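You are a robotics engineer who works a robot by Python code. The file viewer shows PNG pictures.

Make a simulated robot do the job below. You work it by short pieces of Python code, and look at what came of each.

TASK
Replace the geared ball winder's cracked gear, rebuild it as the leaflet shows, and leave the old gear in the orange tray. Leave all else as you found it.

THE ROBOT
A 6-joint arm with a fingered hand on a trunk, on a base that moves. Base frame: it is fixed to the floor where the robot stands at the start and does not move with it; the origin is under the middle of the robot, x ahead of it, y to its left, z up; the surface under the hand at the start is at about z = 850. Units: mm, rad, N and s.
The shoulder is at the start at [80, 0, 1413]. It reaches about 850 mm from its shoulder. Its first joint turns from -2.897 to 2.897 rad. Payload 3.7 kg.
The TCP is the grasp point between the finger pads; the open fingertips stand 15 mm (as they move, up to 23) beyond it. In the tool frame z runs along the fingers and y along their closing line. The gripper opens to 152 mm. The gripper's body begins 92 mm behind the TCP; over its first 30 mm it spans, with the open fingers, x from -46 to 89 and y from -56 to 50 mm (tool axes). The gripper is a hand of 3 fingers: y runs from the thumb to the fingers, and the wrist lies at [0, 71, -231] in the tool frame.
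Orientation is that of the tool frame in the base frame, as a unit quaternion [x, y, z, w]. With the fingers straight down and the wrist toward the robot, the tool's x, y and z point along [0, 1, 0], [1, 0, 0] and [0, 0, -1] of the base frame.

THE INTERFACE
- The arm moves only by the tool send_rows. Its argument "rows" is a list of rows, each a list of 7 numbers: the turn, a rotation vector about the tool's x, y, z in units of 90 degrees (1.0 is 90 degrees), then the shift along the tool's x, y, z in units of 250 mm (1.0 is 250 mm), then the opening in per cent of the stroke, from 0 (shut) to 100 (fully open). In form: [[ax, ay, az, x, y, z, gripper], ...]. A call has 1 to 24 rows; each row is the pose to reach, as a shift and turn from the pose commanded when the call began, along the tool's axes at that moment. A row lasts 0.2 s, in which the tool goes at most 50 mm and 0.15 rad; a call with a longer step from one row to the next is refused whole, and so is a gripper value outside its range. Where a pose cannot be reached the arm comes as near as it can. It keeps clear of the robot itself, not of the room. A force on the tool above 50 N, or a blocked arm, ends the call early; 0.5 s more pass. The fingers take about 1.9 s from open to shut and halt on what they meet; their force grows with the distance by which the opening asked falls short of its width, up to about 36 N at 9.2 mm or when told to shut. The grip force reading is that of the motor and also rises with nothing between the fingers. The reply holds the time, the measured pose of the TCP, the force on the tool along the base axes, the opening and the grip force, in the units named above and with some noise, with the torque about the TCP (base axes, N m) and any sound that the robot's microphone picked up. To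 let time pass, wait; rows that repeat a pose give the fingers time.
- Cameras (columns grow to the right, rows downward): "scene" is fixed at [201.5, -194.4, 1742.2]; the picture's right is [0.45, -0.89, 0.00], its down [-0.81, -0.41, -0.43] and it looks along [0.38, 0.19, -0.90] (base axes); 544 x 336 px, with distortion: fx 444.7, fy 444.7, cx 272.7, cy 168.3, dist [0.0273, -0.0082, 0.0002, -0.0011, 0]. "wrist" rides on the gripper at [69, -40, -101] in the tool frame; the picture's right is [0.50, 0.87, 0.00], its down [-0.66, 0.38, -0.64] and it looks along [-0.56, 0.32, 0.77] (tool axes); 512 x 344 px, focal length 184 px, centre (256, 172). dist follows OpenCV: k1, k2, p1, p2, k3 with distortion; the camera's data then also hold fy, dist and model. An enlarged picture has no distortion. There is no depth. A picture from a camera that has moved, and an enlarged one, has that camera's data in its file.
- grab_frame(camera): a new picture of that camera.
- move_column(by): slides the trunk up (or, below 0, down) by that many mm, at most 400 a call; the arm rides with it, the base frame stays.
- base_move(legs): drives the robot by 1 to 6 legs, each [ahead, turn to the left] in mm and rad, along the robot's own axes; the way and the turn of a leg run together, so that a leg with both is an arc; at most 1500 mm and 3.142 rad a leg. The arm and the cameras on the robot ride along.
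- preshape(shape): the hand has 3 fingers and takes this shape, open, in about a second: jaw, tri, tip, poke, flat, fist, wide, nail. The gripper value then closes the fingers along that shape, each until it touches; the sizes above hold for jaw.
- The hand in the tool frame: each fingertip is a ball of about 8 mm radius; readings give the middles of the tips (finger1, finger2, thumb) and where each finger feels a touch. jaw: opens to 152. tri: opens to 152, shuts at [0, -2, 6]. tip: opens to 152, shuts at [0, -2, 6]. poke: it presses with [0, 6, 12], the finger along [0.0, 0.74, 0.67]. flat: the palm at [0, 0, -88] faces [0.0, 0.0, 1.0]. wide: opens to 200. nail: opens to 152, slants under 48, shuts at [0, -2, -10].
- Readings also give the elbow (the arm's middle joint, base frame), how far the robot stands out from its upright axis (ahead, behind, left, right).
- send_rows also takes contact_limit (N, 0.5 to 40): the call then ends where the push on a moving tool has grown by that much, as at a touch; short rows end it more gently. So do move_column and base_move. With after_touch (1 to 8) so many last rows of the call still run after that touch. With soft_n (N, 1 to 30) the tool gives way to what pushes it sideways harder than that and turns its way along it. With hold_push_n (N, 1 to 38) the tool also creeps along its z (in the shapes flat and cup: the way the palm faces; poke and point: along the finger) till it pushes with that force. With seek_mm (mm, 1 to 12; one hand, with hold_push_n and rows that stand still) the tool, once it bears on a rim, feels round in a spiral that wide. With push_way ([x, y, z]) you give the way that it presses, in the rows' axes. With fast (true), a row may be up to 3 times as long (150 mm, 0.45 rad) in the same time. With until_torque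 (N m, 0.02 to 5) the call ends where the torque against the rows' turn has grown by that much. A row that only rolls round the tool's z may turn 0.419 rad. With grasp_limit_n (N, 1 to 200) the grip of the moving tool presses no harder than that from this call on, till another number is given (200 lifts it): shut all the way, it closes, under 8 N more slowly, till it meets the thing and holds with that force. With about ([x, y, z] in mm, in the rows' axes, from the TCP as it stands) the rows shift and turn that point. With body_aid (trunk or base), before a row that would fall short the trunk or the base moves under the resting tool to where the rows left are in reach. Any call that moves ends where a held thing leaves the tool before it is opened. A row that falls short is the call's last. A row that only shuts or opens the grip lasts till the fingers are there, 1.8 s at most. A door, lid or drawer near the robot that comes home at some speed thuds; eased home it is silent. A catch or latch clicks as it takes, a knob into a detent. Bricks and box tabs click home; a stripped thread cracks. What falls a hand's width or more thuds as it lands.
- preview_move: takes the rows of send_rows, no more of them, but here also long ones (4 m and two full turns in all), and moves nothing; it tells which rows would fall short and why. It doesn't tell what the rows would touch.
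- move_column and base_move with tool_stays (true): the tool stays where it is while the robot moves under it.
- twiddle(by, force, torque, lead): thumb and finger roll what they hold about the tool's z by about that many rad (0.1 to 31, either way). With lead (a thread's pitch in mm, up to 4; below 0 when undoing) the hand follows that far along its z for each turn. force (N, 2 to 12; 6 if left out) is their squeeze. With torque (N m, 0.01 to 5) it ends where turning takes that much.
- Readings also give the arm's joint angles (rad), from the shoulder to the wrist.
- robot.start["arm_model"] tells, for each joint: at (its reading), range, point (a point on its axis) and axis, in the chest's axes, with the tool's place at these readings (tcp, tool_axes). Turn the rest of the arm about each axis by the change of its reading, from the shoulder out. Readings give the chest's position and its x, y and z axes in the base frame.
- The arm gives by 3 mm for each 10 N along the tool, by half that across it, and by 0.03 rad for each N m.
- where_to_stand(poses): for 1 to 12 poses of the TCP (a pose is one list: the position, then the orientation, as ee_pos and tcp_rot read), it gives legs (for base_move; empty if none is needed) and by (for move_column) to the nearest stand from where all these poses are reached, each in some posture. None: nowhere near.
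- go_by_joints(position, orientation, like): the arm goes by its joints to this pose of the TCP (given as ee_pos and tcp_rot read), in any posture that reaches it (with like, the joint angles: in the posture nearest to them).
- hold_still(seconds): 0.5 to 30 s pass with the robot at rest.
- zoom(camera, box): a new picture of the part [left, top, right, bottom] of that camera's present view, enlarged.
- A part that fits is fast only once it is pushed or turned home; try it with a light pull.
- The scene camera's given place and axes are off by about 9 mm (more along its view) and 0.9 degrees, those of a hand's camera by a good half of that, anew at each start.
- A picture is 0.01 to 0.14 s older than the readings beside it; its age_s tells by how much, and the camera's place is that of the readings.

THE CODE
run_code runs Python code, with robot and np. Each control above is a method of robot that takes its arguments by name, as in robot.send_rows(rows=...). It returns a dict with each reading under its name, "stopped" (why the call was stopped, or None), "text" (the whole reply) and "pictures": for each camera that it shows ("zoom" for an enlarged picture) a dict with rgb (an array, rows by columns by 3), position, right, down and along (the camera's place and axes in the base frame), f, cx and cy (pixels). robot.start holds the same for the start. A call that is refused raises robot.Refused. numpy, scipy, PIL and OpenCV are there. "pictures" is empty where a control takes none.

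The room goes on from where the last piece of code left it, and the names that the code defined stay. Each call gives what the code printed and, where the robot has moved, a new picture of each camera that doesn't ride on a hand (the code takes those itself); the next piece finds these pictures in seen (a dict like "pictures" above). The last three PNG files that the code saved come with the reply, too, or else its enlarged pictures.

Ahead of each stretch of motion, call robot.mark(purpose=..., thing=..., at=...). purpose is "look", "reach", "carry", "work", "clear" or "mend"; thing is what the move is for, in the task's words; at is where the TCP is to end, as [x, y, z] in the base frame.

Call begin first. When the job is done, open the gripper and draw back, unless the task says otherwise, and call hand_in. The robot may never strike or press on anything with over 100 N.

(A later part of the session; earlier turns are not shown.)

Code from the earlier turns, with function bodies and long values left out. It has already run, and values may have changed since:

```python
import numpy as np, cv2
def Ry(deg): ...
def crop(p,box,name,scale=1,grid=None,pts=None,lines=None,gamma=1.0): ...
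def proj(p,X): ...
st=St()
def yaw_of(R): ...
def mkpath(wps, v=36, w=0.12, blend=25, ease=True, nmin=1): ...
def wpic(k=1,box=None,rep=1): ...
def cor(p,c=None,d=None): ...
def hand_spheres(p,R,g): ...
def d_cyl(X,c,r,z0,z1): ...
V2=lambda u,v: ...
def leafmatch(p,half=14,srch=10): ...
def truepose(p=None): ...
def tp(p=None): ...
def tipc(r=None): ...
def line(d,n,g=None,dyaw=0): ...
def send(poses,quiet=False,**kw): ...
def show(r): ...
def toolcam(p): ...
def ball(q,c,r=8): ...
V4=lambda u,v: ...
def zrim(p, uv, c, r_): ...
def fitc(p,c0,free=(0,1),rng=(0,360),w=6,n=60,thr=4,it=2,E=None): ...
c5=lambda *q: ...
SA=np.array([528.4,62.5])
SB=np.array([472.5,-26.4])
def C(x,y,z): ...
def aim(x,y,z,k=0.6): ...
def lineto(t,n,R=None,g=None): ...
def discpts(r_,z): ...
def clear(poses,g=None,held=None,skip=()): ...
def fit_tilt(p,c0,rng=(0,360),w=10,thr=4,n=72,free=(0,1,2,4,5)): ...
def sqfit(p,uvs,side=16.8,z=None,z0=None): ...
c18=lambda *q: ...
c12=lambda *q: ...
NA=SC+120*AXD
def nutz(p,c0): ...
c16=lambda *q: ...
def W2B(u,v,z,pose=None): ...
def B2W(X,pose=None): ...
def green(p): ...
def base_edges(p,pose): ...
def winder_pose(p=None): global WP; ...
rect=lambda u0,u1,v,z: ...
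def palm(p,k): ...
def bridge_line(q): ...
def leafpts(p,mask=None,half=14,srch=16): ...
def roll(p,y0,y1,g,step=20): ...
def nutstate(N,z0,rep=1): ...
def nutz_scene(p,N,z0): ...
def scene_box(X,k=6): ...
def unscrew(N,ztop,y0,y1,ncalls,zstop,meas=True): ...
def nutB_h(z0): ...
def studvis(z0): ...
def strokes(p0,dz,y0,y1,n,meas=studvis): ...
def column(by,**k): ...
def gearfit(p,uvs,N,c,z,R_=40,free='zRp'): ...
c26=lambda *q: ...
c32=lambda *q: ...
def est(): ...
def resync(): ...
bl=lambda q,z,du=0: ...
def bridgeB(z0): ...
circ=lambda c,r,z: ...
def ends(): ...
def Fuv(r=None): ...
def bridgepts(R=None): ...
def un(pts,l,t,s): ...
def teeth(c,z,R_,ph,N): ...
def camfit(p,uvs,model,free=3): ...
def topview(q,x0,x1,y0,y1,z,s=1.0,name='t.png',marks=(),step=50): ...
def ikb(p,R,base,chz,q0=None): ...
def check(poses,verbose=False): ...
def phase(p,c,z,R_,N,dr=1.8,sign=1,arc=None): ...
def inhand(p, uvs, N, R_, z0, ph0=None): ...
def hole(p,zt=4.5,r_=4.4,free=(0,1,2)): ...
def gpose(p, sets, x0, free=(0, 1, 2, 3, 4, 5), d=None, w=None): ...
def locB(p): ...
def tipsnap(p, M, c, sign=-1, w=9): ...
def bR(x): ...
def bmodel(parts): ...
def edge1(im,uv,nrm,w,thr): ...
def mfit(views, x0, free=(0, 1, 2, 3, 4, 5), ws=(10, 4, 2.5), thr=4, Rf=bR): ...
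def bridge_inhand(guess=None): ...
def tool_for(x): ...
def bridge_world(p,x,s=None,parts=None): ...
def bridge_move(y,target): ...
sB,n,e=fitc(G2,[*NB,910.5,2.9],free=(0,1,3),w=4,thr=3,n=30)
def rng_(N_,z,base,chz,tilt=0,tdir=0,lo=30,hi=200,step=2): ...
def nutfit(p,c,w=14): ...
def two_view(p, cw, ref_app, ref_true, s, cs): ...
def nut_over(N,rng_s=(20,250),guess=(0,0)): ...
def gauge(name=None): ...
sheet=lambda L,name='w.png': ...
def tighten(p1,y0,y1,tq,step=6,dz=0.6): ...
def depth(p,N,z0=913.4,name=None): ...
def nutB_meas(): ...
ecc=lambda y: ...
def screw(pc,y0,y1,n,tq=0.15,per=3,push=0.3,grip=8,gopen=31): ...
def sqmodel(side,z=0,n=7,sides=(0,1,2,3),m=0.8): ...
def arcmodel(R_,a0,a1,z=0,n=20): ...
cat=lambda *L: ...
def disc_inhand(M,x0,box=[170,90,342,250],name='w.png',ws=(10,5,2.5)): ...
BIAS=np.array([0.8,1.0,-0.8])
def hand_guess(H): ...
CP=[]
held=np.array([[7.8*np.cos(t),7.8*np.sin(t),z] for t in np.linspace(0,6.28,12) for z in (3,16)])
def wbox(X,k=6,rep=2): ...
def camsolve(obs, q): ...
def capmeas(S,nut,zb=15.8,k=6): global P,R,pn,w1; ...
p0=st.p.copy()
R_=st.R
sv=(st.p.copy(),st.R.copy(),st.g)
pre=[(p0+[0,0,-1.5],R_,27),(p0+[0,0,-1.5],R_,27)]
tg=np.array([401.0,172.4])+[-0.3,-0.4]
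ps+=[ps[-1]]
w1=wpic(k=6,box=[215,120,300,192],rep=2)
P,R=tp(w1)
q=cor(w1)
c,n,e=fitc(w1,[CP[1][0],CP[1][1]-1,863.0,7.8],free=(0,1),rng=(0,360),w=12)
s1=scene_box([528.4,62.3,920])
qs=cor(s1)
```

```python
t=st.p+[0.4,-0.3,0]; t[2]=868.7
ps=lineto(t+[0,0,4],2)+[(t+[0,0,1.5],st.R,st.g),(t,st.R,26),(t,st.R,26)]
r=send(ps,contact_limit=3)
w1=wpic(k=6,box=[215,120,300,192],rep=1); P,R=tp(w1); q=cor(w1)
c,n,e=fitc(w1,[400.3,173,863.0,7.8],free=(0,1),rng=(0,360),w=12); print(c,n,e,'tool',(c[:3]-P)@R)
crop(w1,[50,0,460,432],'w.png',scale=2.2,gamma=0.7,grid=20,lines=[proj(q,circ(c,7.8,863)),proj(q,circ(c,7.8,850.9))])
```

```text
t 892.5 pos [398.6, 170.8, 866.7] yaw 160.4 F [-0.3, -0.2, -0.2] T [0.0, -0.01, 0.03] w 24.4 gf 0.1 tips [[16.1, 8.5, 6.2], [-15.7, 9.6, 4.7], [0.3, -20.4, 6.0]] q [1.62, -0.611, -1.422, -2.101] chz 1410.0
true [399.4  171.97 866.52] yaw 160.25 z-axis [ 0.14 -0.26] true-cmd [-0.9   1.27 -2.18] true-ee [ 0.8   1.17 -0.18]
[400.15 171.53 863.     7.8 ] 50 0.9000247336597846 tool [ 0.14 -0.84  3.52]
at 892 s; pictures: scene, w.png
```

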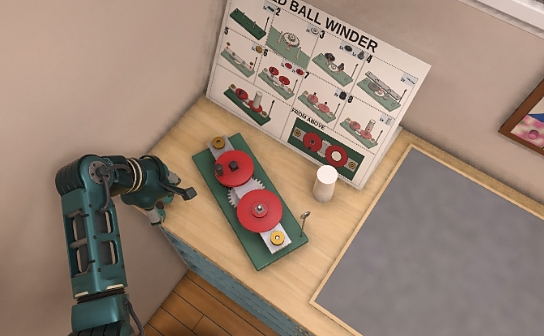

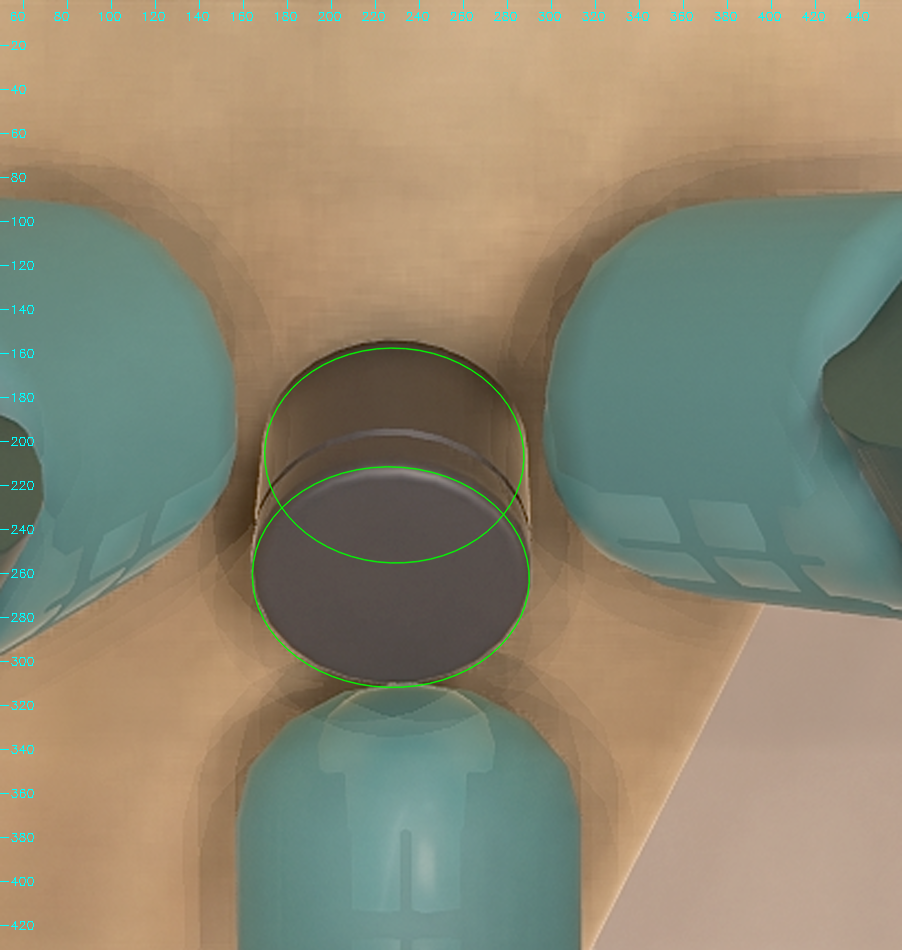

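```python
p0=st.p.copy(); R_=st.R
r=send([(p0,R_,0)]*3,grasp_limit_n=7)
w1=wpic(k=6,box=[215,120,300,192],rep=2); P,R=tp(w1); q=cor(w1)
yw=yaw_of(R)
c,n,e=fitc(w1,[400,172.5,851,7.8],free=(0,1),rng=(yw+97,yw+143),w=10); print(c,n,e,'tool',(c[:3]-P)@R)
c2,n,e=fitc(w1,[c[0],c[1],863.2,7.8],free=(0,1),rng=[(yw-145,yw-105),(yw-15,yw+25)],w=8); print(c2,n,e,'tool',(c2[:3]-P)@R)
crop(w1,[130,110,350,350],'w.png',scale=4,gamma=0.7,grid=20,lines=[proj(q,circ(c,7.8,851)),proj(q,circ(c2,7.8,863.2))])
off=Ry(140)@np.array([-0.8,0.9,0]); tB=np.array([472.6,-26.8,0])-off+[0.8,-0.6,0]; print(tB)
ps=mkpath([(st.p+[0,0,25],None,0),(C(420,110,945),154,0),(C(462,0,960),142,0),(C(tB[0],tB[1],954),140,0),(C(tB[0],tB[1],942.5),140,0)],v=30,blend=16)
check(ps); clear(ps,g=13,held=held)
```

```text
t 893.9 pos [398.4, 170.7, 866.7] yaw 160.4 F [0.0, -0.8, 0.3] T [-0.03, 0.01, -0.01] w 11.2 gf 6.5 tips [[11.3, 6.9, 6.0], [-12.6, 6.9, 5.5], [1.1, -12.9, 6.3]] q [1.62, -0.611, -1.422, -2.101] chz 1410.0
   | mean force: [0.11, 0.06, 0.26]
   | touch: [[6.4, 5.0, 6.1], [-7.6, 4.0, 6.7], [0.7, -7.4, 6.2]]
true [399.27 171.85 866.51] yaw 160.27 z-axis [ 0.13 -0.26] true-cmd [-1.03  1.15 -2.19] true-ee [ 0.87  1.15 -0.19]
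[399.11 171.5  851.     7.8 ] 7 0.07983819099088627 tool [ 0.33  0.09 15.51]
[399.06 171.68 863.2    7.8 ] 12 0.4034670798596065 tool [0.22 0.15 3.31]
[473.58 -28.59   0.  ]
rows 11 ik err 0.0 q5min -1.64 q6min -2.43 q3min 1.66
clear {'wall': 28, 'guide': 38, 'shaftB': 5, 'nutB': 40, 'crank': 38, 'spoolW': 14}
at 894 s; pictures: scene, w.png
```

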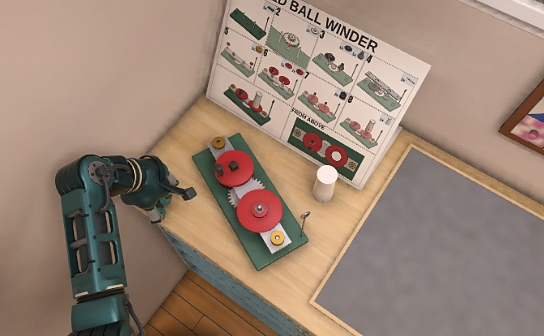

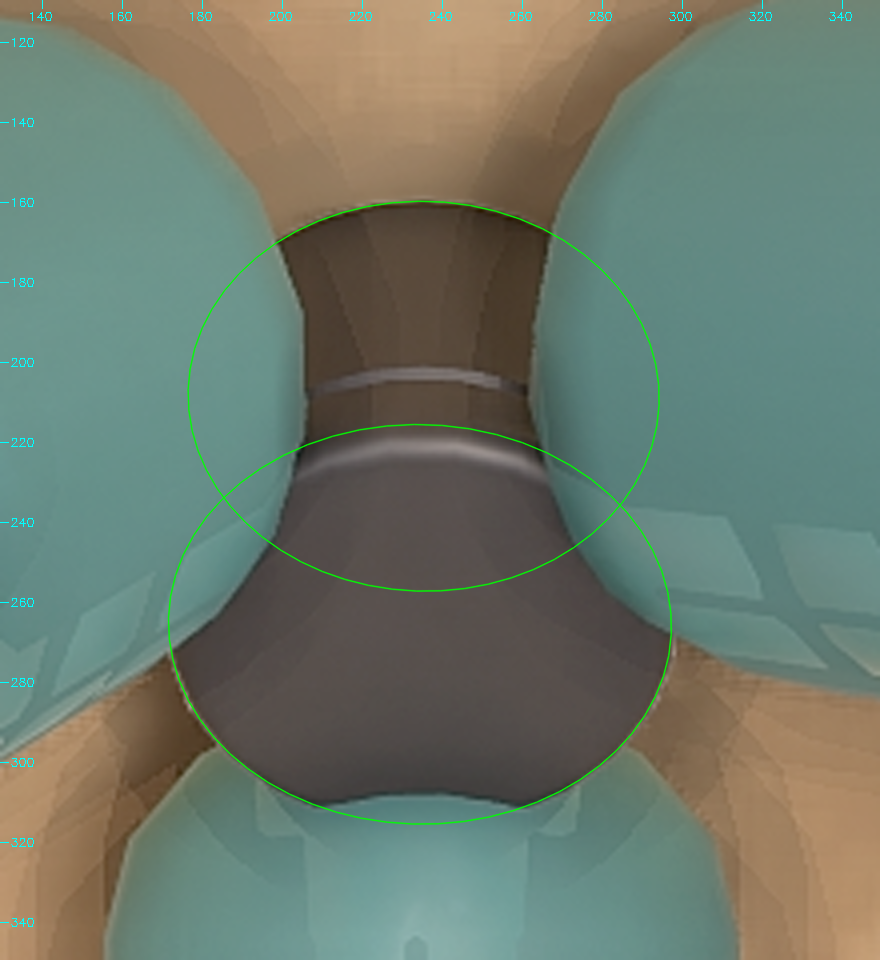

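```python
BIAS=np.array([-0.6,1.6,-2.0])
robot.mark(purpose='carry',thing='second black cap',at=[472.6,-26.8,928])
off=Ry(140)@np.array([0.2,0.15,0]); tB=np.array([472.6,-26.8,0])-off
ps=[(st.p+[0,0,3],st.R,0)]+mkpath([(st.p+[0,0,25],None,0),(C(420,110,945),154,0),(C(462,0,960),142,0),(C(tB[0],tB[1],954),140,0),(C(tB[0],tB[1],940.5),140,0)],v=30,blend=16)
ps.append(ps[-1])
r=send(ps,grasp_limit_n=11)
q,yw=capmeas(SB,None)
crop(w1,[130,40,350,350],'w.png',scale=3.2,gamma=0.7,grid=20,lines=[proj(q,circ((472.6,-26.8),4.3,911.8))])
w2=wpic(k=2); q2=cor(w2)
crop(w2,[0,0,1024,688],'b.png',scale=1,lines=[proj(q2,circ(sB,4.35,913.3)),proj(q2,circ(NA,4.35,913.3)),proj(q2,circ(SA,7.8,925))])
```

```text
t 896.9 pos [471.9, -26.2, 942.2] yaw 140.3 F [0.2, 0.3, 0.5] T [-0.01, -0.01, -0.02] w 12.0 gf 11.0 tips [[10.3, 6.8, 5.0], [-11.8, 7.9, 6.0], [1.1, -12.9, 6.3]] q [1.836, -0.51, -1.539, -2.412] chz 1410.0
   | touch: [[5.9, 4.6, 6.6], [-8.0, 4.2, 6.0], [-0.4, -6.4, 5.7]]
true [472.38 -26.28 941.23] yaw 140.43 z-axis [ 0.27 -0.32] true-cmd [-1.07  2.07 -1.27] true-ee [ 0.48 -0.08 -0.97]
at 897 s; pictures: scene, w.png, b.png
```

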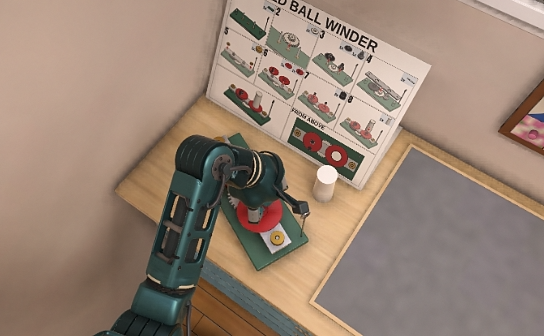

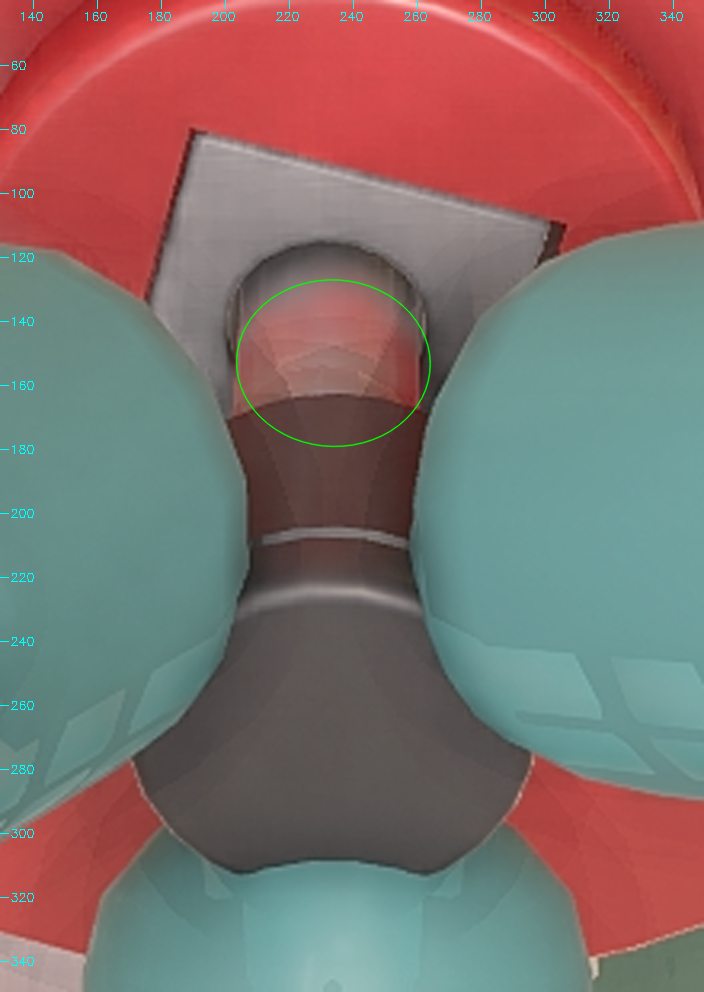

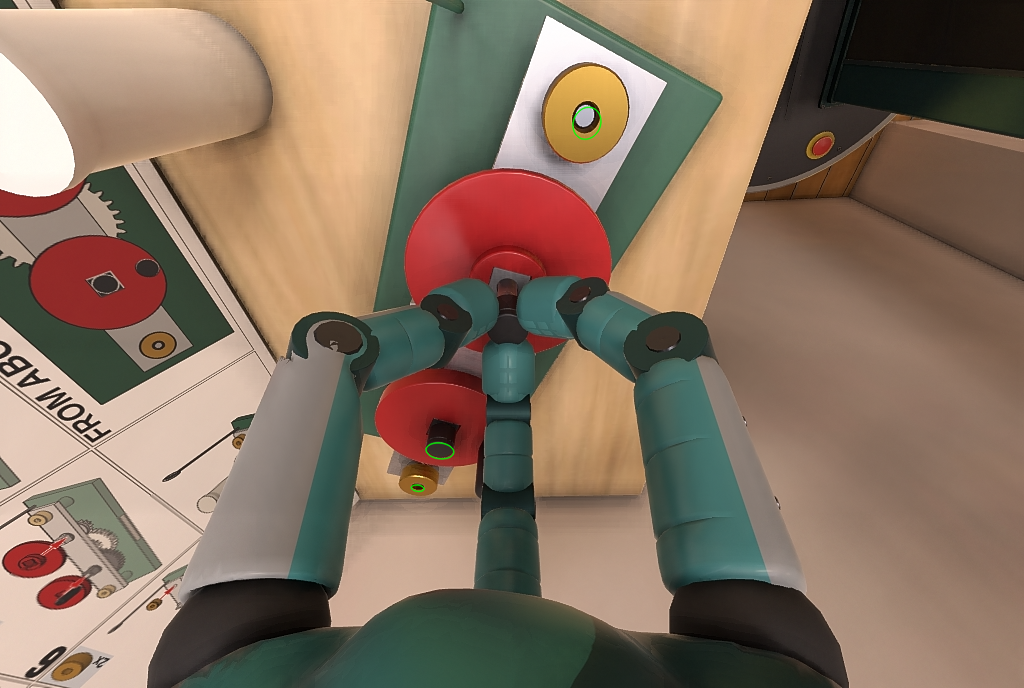

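```python
def measB(g0=(472.6,-28.4),w=10):
    q=cor(w1)
    pn=wbox([*NA[:2],913.3]); pb=wbox([*sB[:2],913.3])
    cn,n,e=fitc(pn,[NA[0],NA[1]-1.2,913.3,4.35],free=(0,1),w=w); print(cn,n,e)
    cb,n,e=fitc(pb,[sB[0],sB[1]-1.2,913.3,4.35],free=(0,1,3),w=w+4); print(cb,n,e)
    cs,n,e=fitc(w1,[*g0,911.8,4.35],free=(0,1),rng=(yw+40,yw+200),w=w); print(cs,n,e)
    d,res=camsolve([(cn,NA),(cb,sB),(cs,(472.6,-26.8))],q); print('d',d,res,'TCP',P+d)
    c,n,e=fitc(w1,[*(P+R@[0.2,0.15,15.5]),7.8],free=(0,1),rng=(yw+97,yw+143),w=8); print('cap bottom',c[:3]+d,'tool',(c[:3]-P)@R)
    sh=np.array([472.6,-26.8])+res[4:]; print('shaft',sh,'cap-shaft',c[:2]+d[:2]-sh)
    crop(w1,[130,40,350,350],'w.png',scale=3.2,gamma=0.7,grid=20,lines=[proj(q,circ(cs,4.35,911.8))])
    return d
d=measB()
```

```text
[563.46 118.01 913.3    4.35] 60 0.12152932122693731
[436.89 -85.07 913.3    3.95] 39 0.5105283795371766
[472.54 -28.79 911.8    4.35] 24 0.19354051548410128
d [0.26 1.3  0.37] [-0.32  0.29  0.08  0.19  0.24 -0.47] TCP [472.63 -24.98 941.59]
cap bottom [472.58 -24.89 926.09] tool [-0.05  0.2  15.5 ]
shaft [472.84 -27.27] cap-shaft [-0.26  2.38]
at 897 s; pictures: w.png
```

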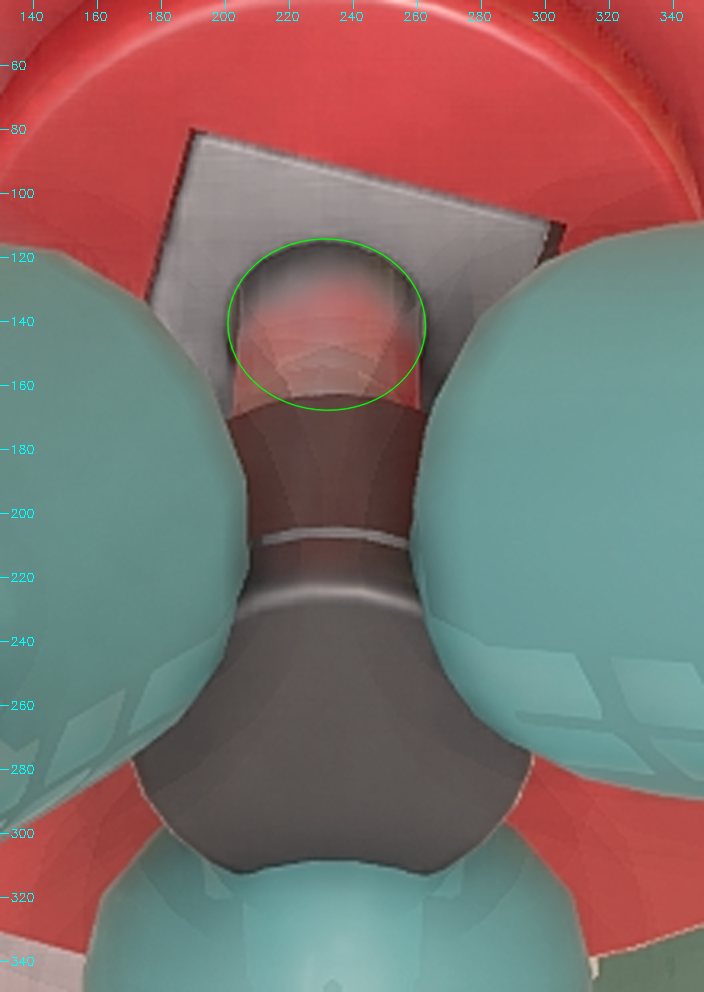

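```python
ps=line([0.2,-1.8,-3.3],2,g=0); ps+= [ps[-1]]
r=send(ps,contact_limit=3)
q,yw=capmeas(SB,None)
d=measB()
```

```text
t 898.0 pos [472.4, -29.0, 940.1] yaw 140.3 F [-0.6, -0.3, -0.2] T [-0.02, 0.03, 0.02] w 11.6 gf 11.5 tips [[12.0, 6.8, 5.6], [-11.8, 7.9, 6.0], [1.1, -12.9, 6.3]] q [1.829, -0.506, -1.525, -2.414] chz 1410.0
   | touch: [[5.5, 5.1, 6.0], [-7.9, 3.8, 6.1], [0.3, -6.9, 5.9]]
true [472.14 -28.47 938.19] yaw 140.47 z-axis [ 0.23 -0.26] true-cmd [-1.5   1.67 -1.01] true-ee [-0.26  0.53 -1.91]
[562.67 118.75 913.3    4.35] 60 0.09956155088739224
[436.44 -84.73 913.3    4.34] 60 0.043575010089761494
[471.98 -27.97 911.8    4.35] 24 0.2024614075353487
d [0.87 0.7  0.32] [-0.53  0.36  0.25 -0.08  0.29 -0.27] TCP [473.01 -27.78 938.51]
cap bottom [472.87 -27.68 923.01] tool [ 0.    0.27 15.5 ]
shaft [472.89 -27.07] cap-shaft [-0.02 -0.61]
at 898 s; pictures: scene, w.png
```

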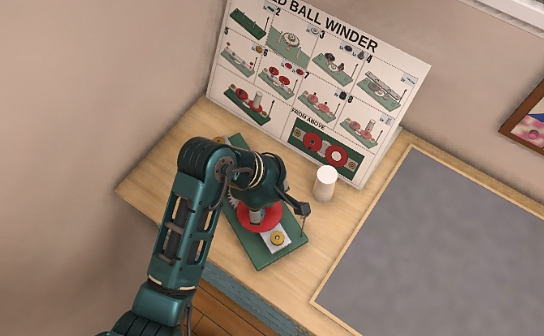

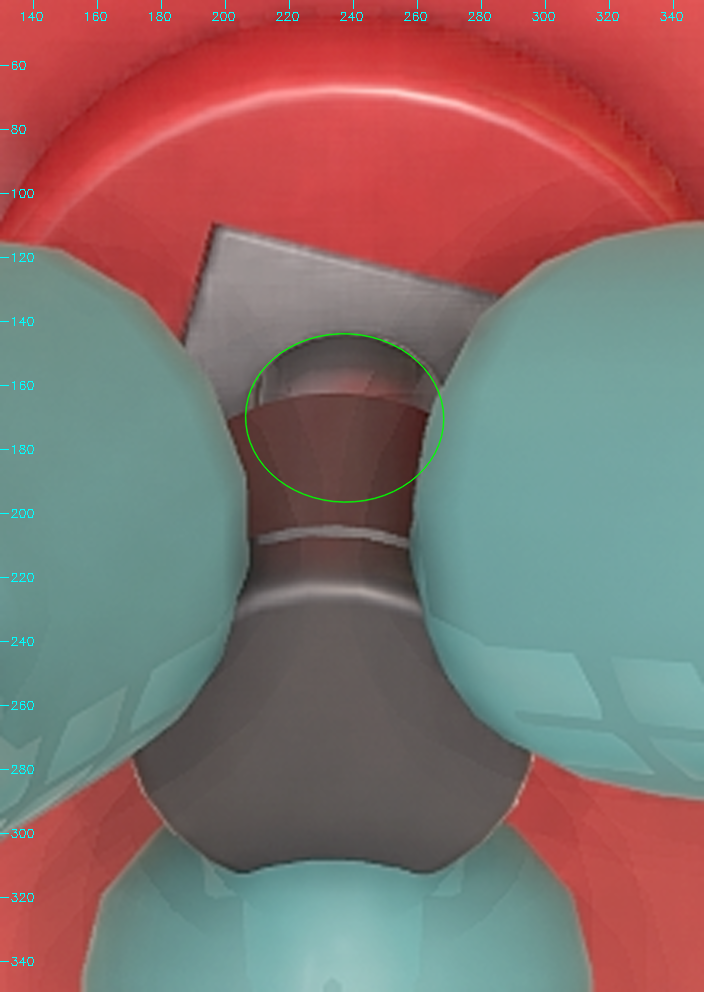

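```python
p0=st.p.copy()
ps=[(p0+[0,0.2,-z],st.R,0) for z in (1.5,3,4.5,6,7.5)]
ps+=[ps[-1]]
r=send(ps,contact_limit=3)
q,yw=capmeas(SB,None)
crop(w1,[130,40,350,350],'w.png',scale=3.2,gamma=0.7,grid=20)
```

```text
t 899.7 pos [472.7, -28.8, 931.3] yaw 140.3 F [-1.4, 2.4, 1.4] T [0.06, 0.05, -0.01] w 11.4 gf 11.1 tips [[12.0, 6.8, 5.6], [-11.8, 7.9, 6.0], [1.1, -12.9, 6.3]] q [1.808, -0.504, -1.504, -2.403] chz 1409.8
   | touch: [[5.6, 5.0, 6.2], [-8.7, 4.0, 6.9], [0.5, -6.7, 5.8]]
true [474.63 -28.14 930.68] yaw 140.38 z-axis [ 0.32 -0.29] true-cmd [ 0.98  1.81 -1.02] true-ee [ 1.93  0.66 -0.62]
at 900 s; pictures: scene, w.png
```

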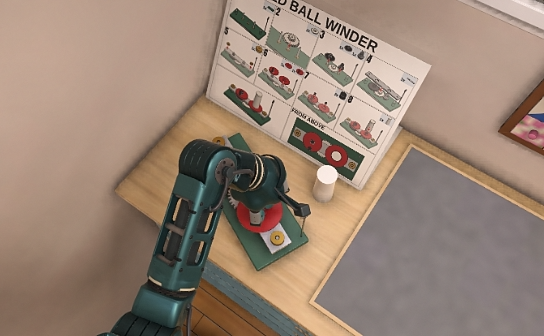

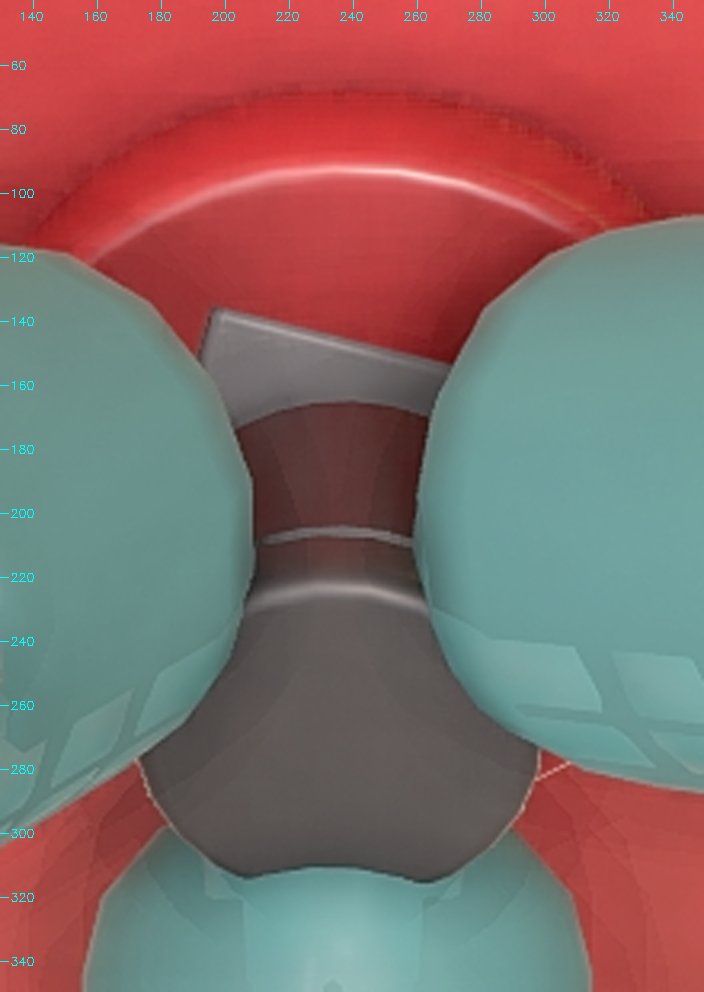

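```python
robot.mark(purpose='work',thing='second black cap',at=[472.7,-27,927.5])
p0=st.p.copy()+[-0.3,0.5,0]
r=send([(p0,st.R,0)]*3,grasp_limit_n=33)
ps=[(p0+[0,0,-z],st.R,0) for z in (1.5,3,4.5,6,7.2,8.4)]
ps+=[ps[-1]]
r=send(ps,contact_limit=15)
q,yw=capmeas(SB,None)
crop(w1,[130,60,350,370],'w.png',scale=3.2,gamma=0.7,grid=20)
```

```text
t 900.8 pos [470.7, -28.7, 932.2] yaw 140.3 F [0.2, 0.7, -0.7] T [-0.02, 0.0, 0.0] w 12.7 gf 33.3 tips [[10.8, 5.4, 4.9], [-12.5, 6.6, 4.8], [-0.4, -11.7, 4.8]] q [1.812, -0.508, -1.506, -2.4] chz 1409.8
   | mean force: [-0.08, -0.25, 0.14]
   | touch: [[6.1, 3.7, 5.6], [-7.9, 4.5, 5.6], [-0.1, -7.4, 4.8]]
t 902.7 pos [473.4, -28.7, 927.2] yaw 140.3 F [-0.1, 0.5, 5.1] T [0.0, -0.02, -0.02] w 12.9 gf 33.5 tips [[9.4, 6.8, 3.4], [-12.5, 6.6, 4.8], [-0.3, -10.9, 3.7]] q [1.794, -0.508, -1.484, -2.389] chz 1409.8
   | touch: [[6.2, 4.0, 2.7], [-8.2, 5.1, 3.3], [-1.4, -5.5, 2.6]]
true [471.85 -27.79 925.65] yaw 140.36 z-axis [ 0.43 -0.26] true-cmd [-1.49  1.65  2.35] true-ee [-1.55  0.91 -1.55]
at 903 s; pictures: scene, w.png
```

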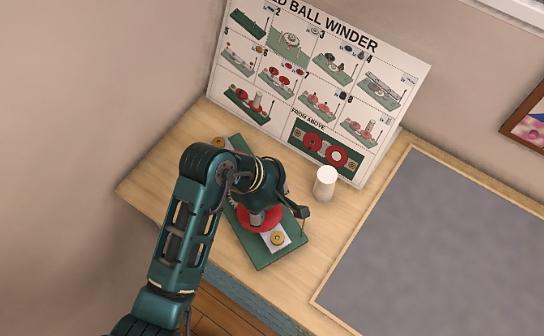

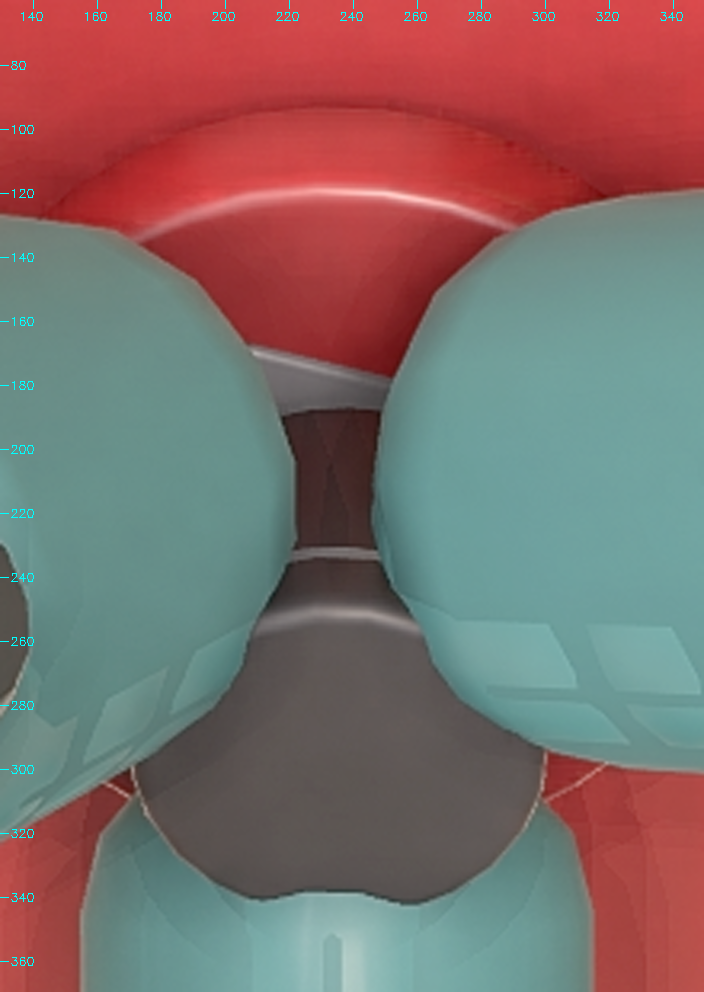

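```python
p0=st.p.copy(); R_=st.R; print(p0)
xy=p0[:2]+[0.0,0.3]
ps=[(p0+[0,0,5],R_,25),(p0+[0,0,6],R_,25),(np.r_[xy,938],R_,25),(np.r_[xy,946],R_,25),(np.r_[xy,947],R_,0),(np.r_[xy,947],R_,0),(np.r_[xy,947],R_,0)]
r=send(ps,grasp_limit_n=28)
q,yw=capmeas(SB,None)
crop(w1,[100,0,380,340],'w.png',scale=3,gamma=0.7,grid=20,lines=[proj(q,circ((472.6,-26.8),7.8,914.5)),proj(q,circ((472.6,-26.8),7.8,927))])
print(tipc())
```

```text
[473.34 -29.44 923.3 ]
t 904.6 pos [470.7, -28.4, 946.2] yaw 140.3 F [-0.1, 0.7, -0.2] T [0.01, -0.01, -0.03] w 0.0 gf 19.9 tips [[7.4, 3.5, 8.0], [-8.3, 4.0, 6.7], [0.2, -8.1, 6.6]] q [1.854, -0.506, -1.553, -2.426] chz 1409.7
   | mean force: [0.04, -0.17, 0.17]
true [471.37 -27.85 946.56] yaw 140.39 z-axis [ 0.18 -0.35] true-cmd [-1.97  1.3  -0.44] true-ee [0.67 0.55 0.36]
(array([-0.56,  0.4 ]), np.float64(0.5376576365063528))
at 905 s; pictures: scene, w.png
```

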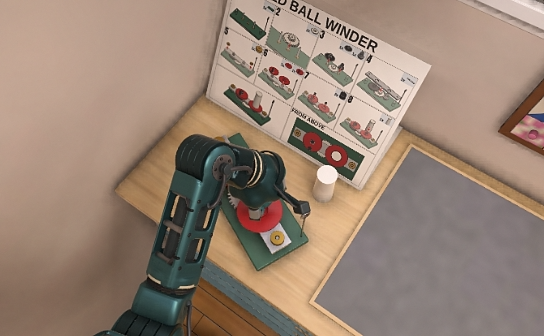

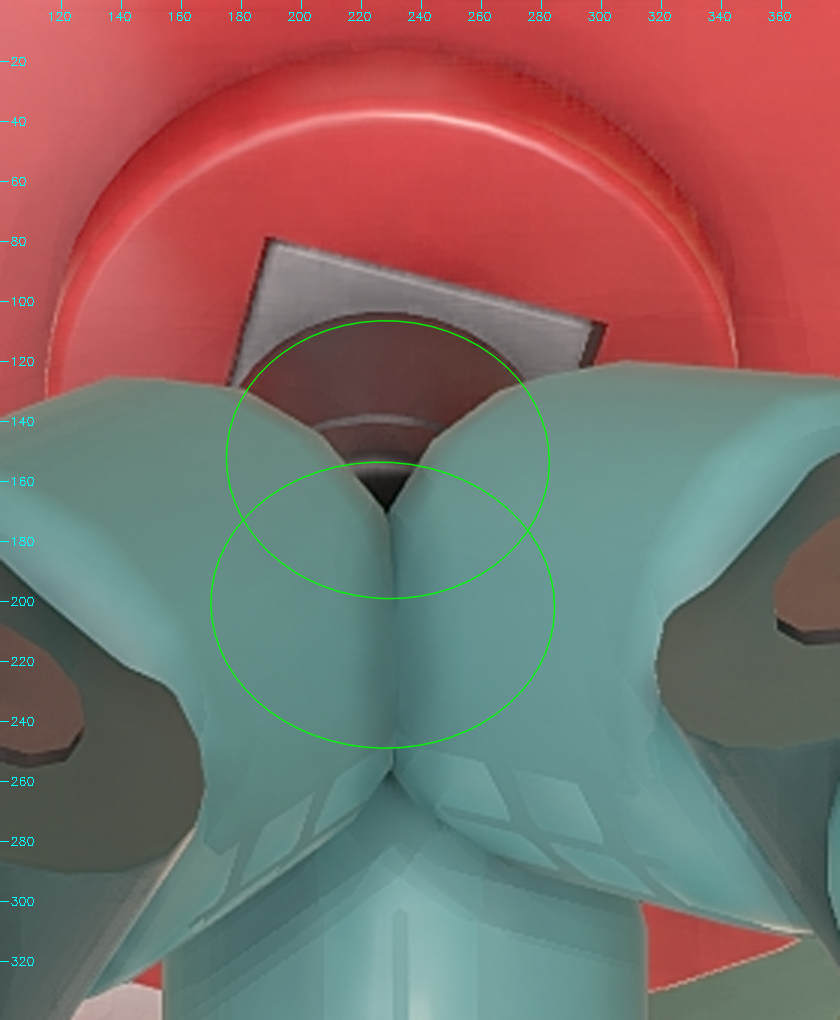

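```python
p0=st.p.copy()
ps=[(p0+[0.6,0.4,-z],st.R,0) for z in (2,4,5.5,7,8.5,10,11.5,13,14.5)]
ps+=[ps[-1]]
r=send(ps,contact_limit=22,grasp_limit_n=30)
q,yw=capmeas(SB,None)
crop(w1,[100,0,380,340],'w.png',scale=3,gamma=0.7,grid=20)
```

```text
t 906.7 pos [471.0, -27.7, 941.3] yaw 140.4 F [-5.2, 1.2, 19.4] T [0.02, 0.13, -0.01] w 0.0 gf 30.3 tips [[5.8, 3.7, 6.5], [-4.7, 3.0, 5.5], [-0.8, -5.3, 5.2]] q [1.827, -0.506, -1.524, -2.412] chz 1409.1
   | heard: snap
true [472.98 -28.03 939.47] yaw 140.42 z-axis [ 0.72 -0.29] true-cmd [-0.96  0.71  6.97] true-ee [ 1.98 -0.33 -1.83]
at 907 s; pictures: scene, w.png
```

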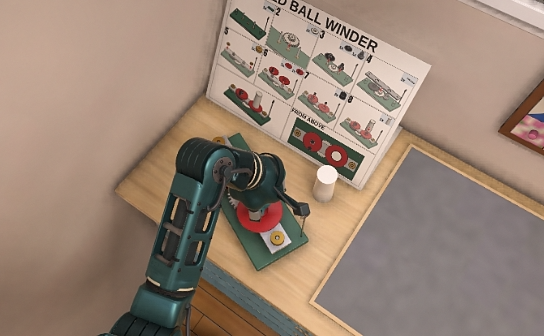

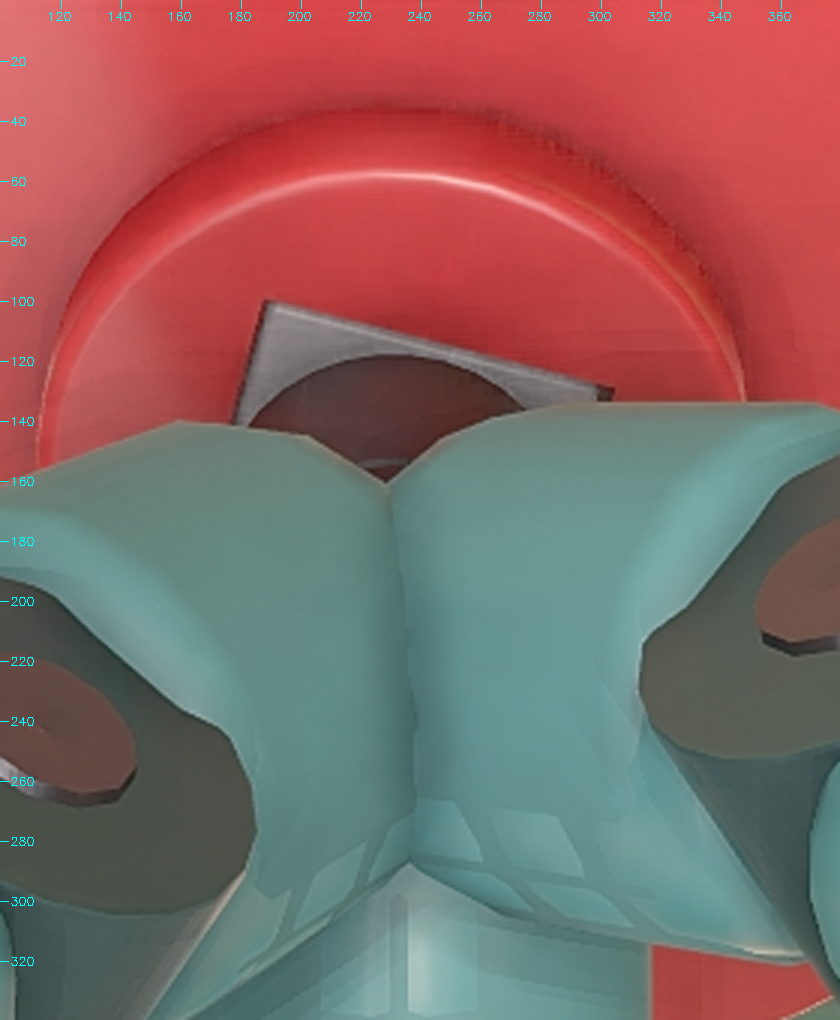

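```python
robot.mark(purpose='work',thing='second black cap (light pull)',at=[472.7,-27,928.5])
p0=st.p.copy(); R_=st.R; print(p0)
xy=p0[:2]+[-0.4,-0.2]
ps=[(np.r_[xy,944],R_,0),(np.r_[xy,945],R_,27),(np.r_[xy,944.5],R_,27),(np.r_[xy,937.5],R_,27),(np.r_[xy,932],R_,27),(np.r_[xy,929.5],R_,27),(np.r_[xy,929.5],R_,27)]
r=send(ps,grasp_limit_n=14)
q,yw=capmeas(SB,None); wseatB=w1
crop(w1,[100,60,380,400],'a.png',scale=3,gamma=0.7,grid=20,lines=[proj(q,circ((472.6,-26.8),7.8,912.2)),proj(q,circ((472.6,-26.8),7.8,924.6))])
c,n,e=fitc(w1,[472.6,-27.5,912.2,7.8],free=(0,1),rng=(yw+60,yw+180),w=12); print('bottom',c,n,e,'tool',(c[:3]-P)@R)
```

```text
[473.94 -28.74 932.5 ]
t 909.1 pos [471.5, -28.1, 929.1] yaw 140.3 F [-0.4, -0.1, 0.9] T [-0.03, -0.02, 0.03] w 25.2 gf 0.0 tips [[17.3, 11.1, 5.8], [-18.4, 10.4, 6.2], [-0.2, -21.5, 6.4]] q [1.805, -0.508, -1.497, -2.395] chz 1409.3
true [473.3  -27.8  928.02] yaw 140.31 z-axis [ 0.31 -0.26] true-cmd [-0.24  1.15 -1.48] true-ee [ 1.8   0.3  -1.08]
bottom [474.26 -29.05 912.2    7.8 ] 12 0.45382934741901415 tool [ 0.35 -1.43 15.83]
at 909 s; pictures: scene, a.png
```

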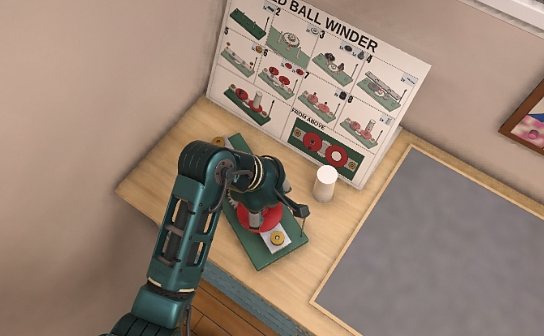

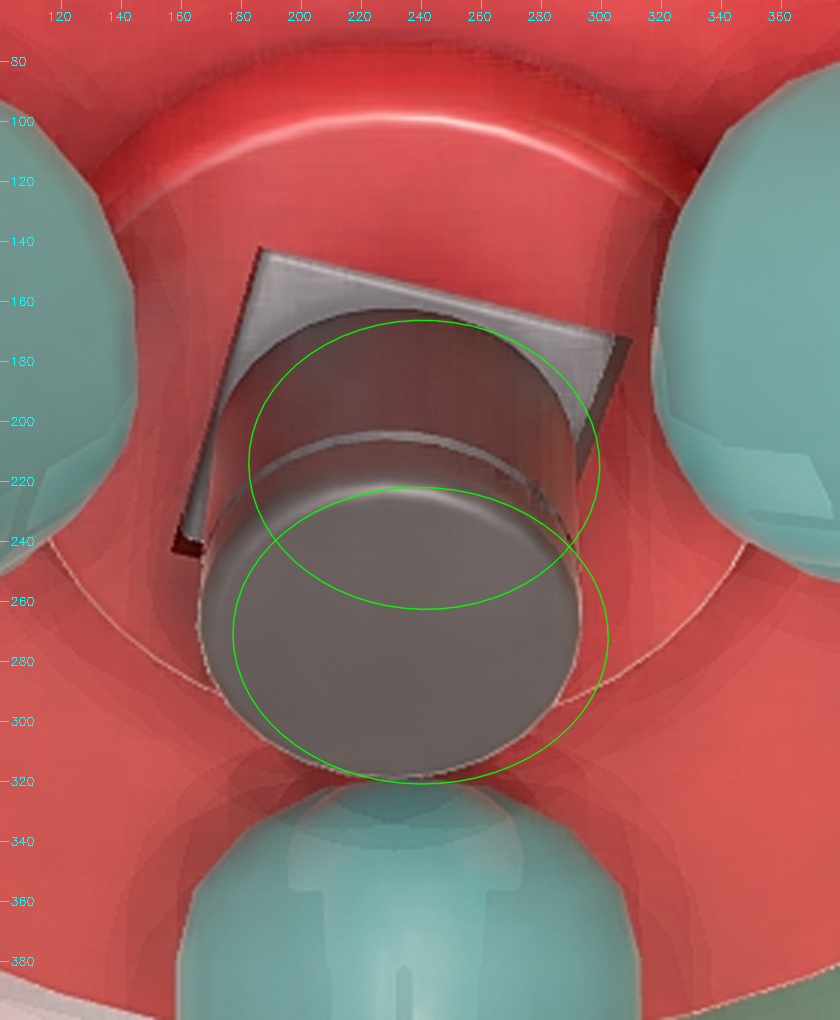

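```python
p0=st.p.copy(); R_=st.R
r=send([(p0,R_,0)]*4,grasp_limit_n=14)
r=send([(p0+[0,0,z],R_,0) for z in (0.8,1.6,2.3,2.3,2.3)])
q,yw=capmeas(SB,None)
crop(w1,[100,60,380,400],'w.png',scale=3,gamma=0.7,grid=20)
```

```text
t 910.5 pos [471.7, -28.6, 929.0] yaw 140.3 F [0.4, -0.5, 0.2] T [-0.02, -0.05, -0.04] w 10.3 gf 13.8 tips [[10.6, 6.5, 6.4], [-11.4, 6.9, 6.2], [0.2, -13.2, 6.3]] q [1.805, -0.51, -1.497, -2.395] chz 1409.3
   | mean force: [0.19, -0.41, 0.23]
   | touch: [[6.7, 3.5, 6.4], [-7.7, 5.3, 6.1], [-1.0, -6.9, 5.5]]
t 911.6 pos [471.8, -28.6, 929.5] yaw 140.3 F [-0.2, -0.7, -3.6] T [0.0, 0.0, -0.01] w 10.3 gf 13.8 tips [[10.6, 6.5, 6.4], [-11.4, 6.9, 6.2], [0.2, -13.2, 6.3]] q [1.806, -0.508, -1.499, -2.396] chz 1409.3
   | mean force: [-0.1, -0.59, -2.71]
   | touch: [[6.1, 3.9, 5.8], [-8.4, 4.9, 6.1], [-0.6, -7.6, 6.3]]
true [471.65 -28.11 928.07] yaw 140.39 z-axis [ 0.11 -0.33] true-cmd [-1.89  0.83 -3.73] true-ee [-0.15  0.49 -1.43]
at 912 s; pictures: scene, w.png
```

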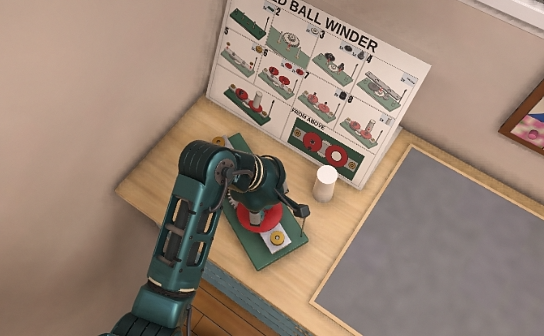

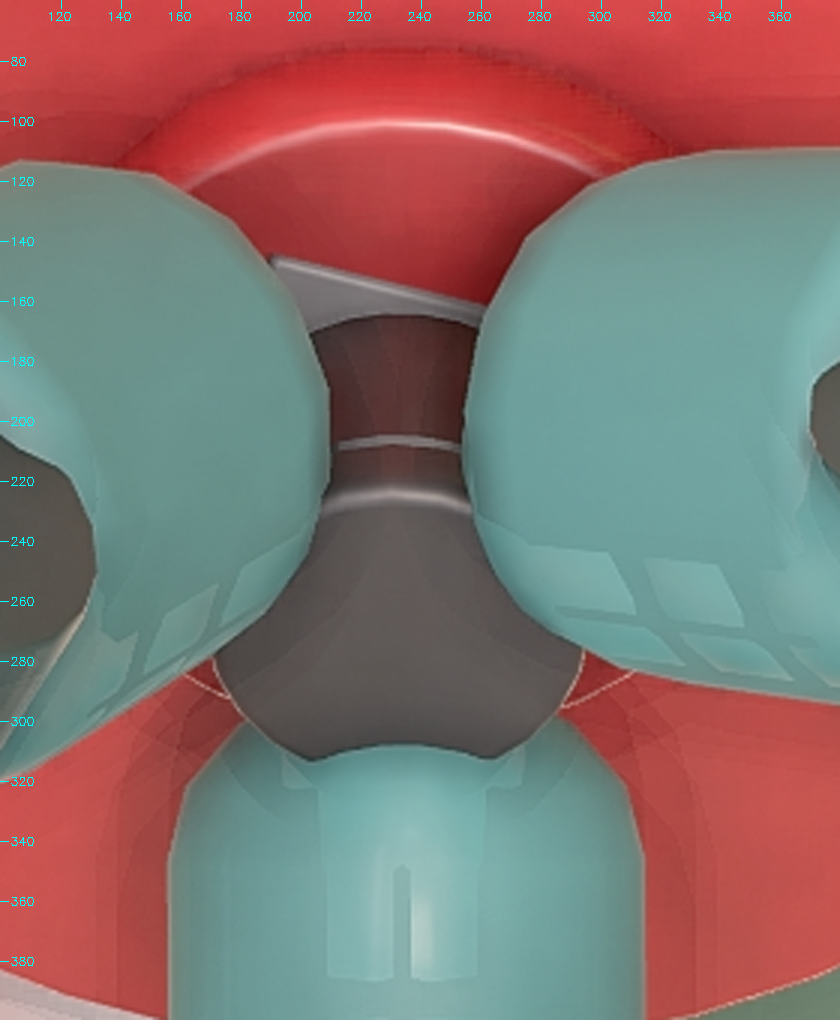

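```python
s1=scene_box([585.7,-116.9,905]); qs=cor(s1)
c,n,e=fitc(s1,[585.7,-116.9,946,18],free=(0,1,3),w=14); print(c,n,e)
crop(s1,[100,0,450,336],'s.png',scale=3,lines=[proj(qs,circ(c,c[3],946)),proj(qs,circ(c,20.5,850.7))],grid=20)
p0=st.p.copy(); R_=st.R; sv=(st.p.copy(),st.R.copy(),st.g); st.g=27
ps=mkpath([(p0+[0,0,30],None,30),(C(510,-50,977),138,56),(C(580,-112,977),135,62),(C(585.7,-116.9,966),135,62)],v=32,blend=16)
check(ps); clear(ps)
st.p,st.R,st.g=ps[-1]
ps2=lineto(C(585.7,-116.9,932),4); check(ps2); clear(ps2)
st.p,st.R,st.g=sv
```

```text
[ 584.77 -116.61  946.     20.01] 59 0.07832825810184584
rows 8 ik err 0.0 q5min -1.60 q6min -2.49 q3min 1.36
clear {'guide': 15, 'cone': 13, 'shaftB': 10, 'nutB': 33, 'crank': 40, 'spoolW': 8}
rows 4 ik err 0.0 q5min -1.36 q6min -2.46 q3min 1.26
clear {'leaflet': 42, 'guide': 30, 'cone': 9}
at 912 s; pictures: s.png
```

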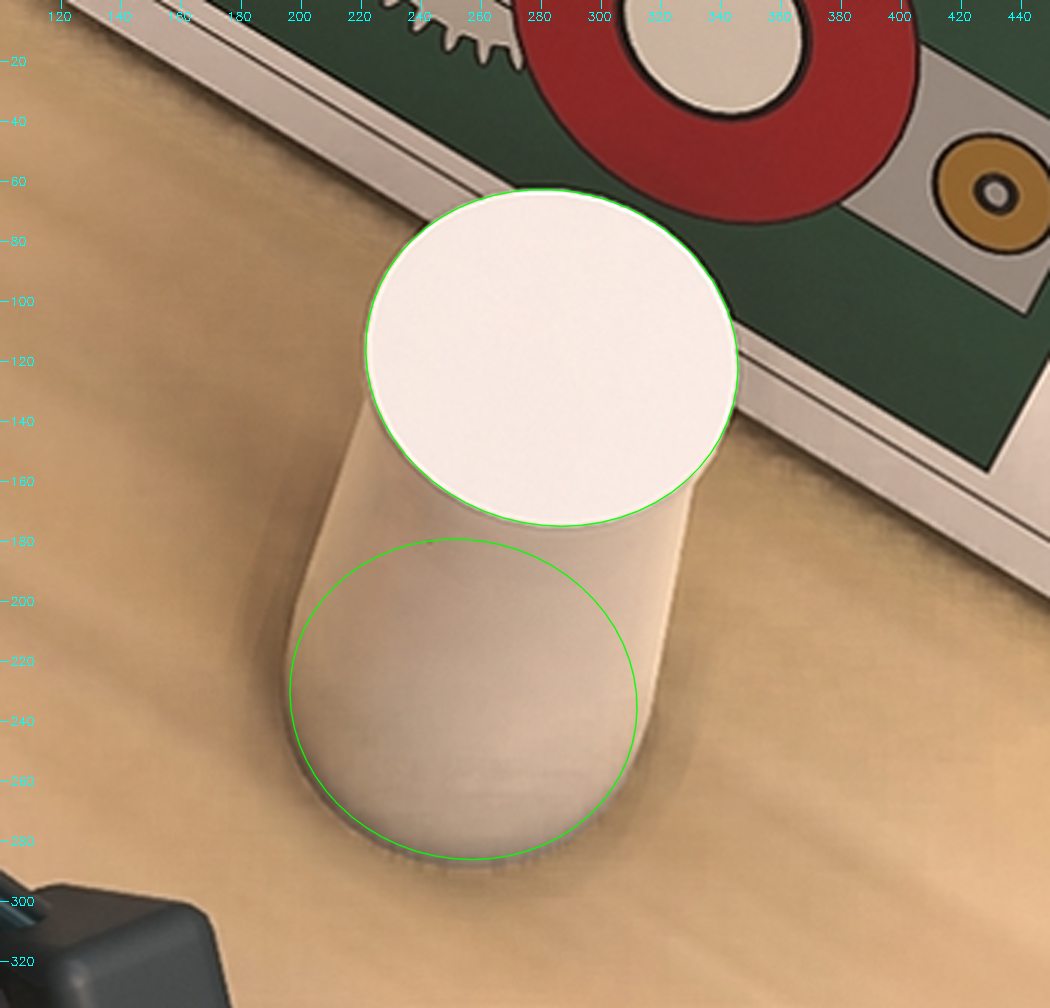

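```python
p0=st.p.copy(); R_=st.R; sv=(st.p.copy(),st.R.copy(),st.g); st.g=26
CO=np.array([585.1,-116.8])
wps=[(p0+[0,0,28],None,28),(C(535,-45,977),138,52),(C(580,-108,977),135,62),(C(*CO,968),135,62),(C(*CO,952),135,62)]
ps=mkpath(wps,v=32,blend=16)
check(ps); m=clear(ps)
st.p,st.R,st.g=sv
if m>6:
    robot.mark(purpose='clear',thing='second black cap',at=[472.6,-27,958])
    r=send([(p0+[0,0,-1.5],R_,26),(p0+[0,0,-1.5],R_,26)],quiet=True)
    robot.mark(purpose='reach',thing='cone',at=[585.1,-116.8,932])
    ps=mkpath(wps,v=32,blend=16); ps+=[ps[-1]]
    r=send(ps)
    w1=wpic(k=3,box=[170,90,342,260],rep=1); P,R=tp(w1); q=cor(w1)
    c,n,e=fitc(w1,[*CO,946,20],free=(0,1,2),w=10); print(c,n,e,'tool',(c[:3]-P)@R)
    crop(w1,[0,0,516,510],'w.png',scale=2,lines=[proj(q,circ(c,20,c[2]))])
    s1=scene_box([472.6,-26.8,920]); qs=cor(s1)
    crop(s1,[150,60,400,280],'s.png',scale=4,lines=[proj(qs,circ((472.6,-26.8),7.8,924.7))],gamma=0.7)
```

```text
rows 8 ik err 0.0 q5min -1.59 q6min -2.47 q3min 1.33
clear {'guide': 23, 'cone': 9, 'shaftB': 9, 'nutB': 33, 'crank': 41, 'spoolW': 8}
t 914.9 pos [586.3, -116.8, 955.6] yaw 135.4 F [0.6, 0.2, 0.0] T [0.03, 0.01, 0.01] w 60.1 gf 0.0 tips [[34.3, 19.9, 5.6], [-33.0, 19.2, 7.0], [-0.1, -39.6, 6.0]] q [1.325, -0.452, -1.333, -2.447] chz 1409.3
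true [ 588.33 -116.26  953.48] yaw 135.29 z-axis [ 0.24 -0.3 ] true-cmd [ 2.63  2.14 -0.52] true-ee [ 2.03  0.54 -2.12]
[ 585.79 -116.86  945.49   20.  ] 60 0.08155170618646956 tool [2.2  1.44 7.98]
at 915 s; pictures: scene, w.png, s.png
```

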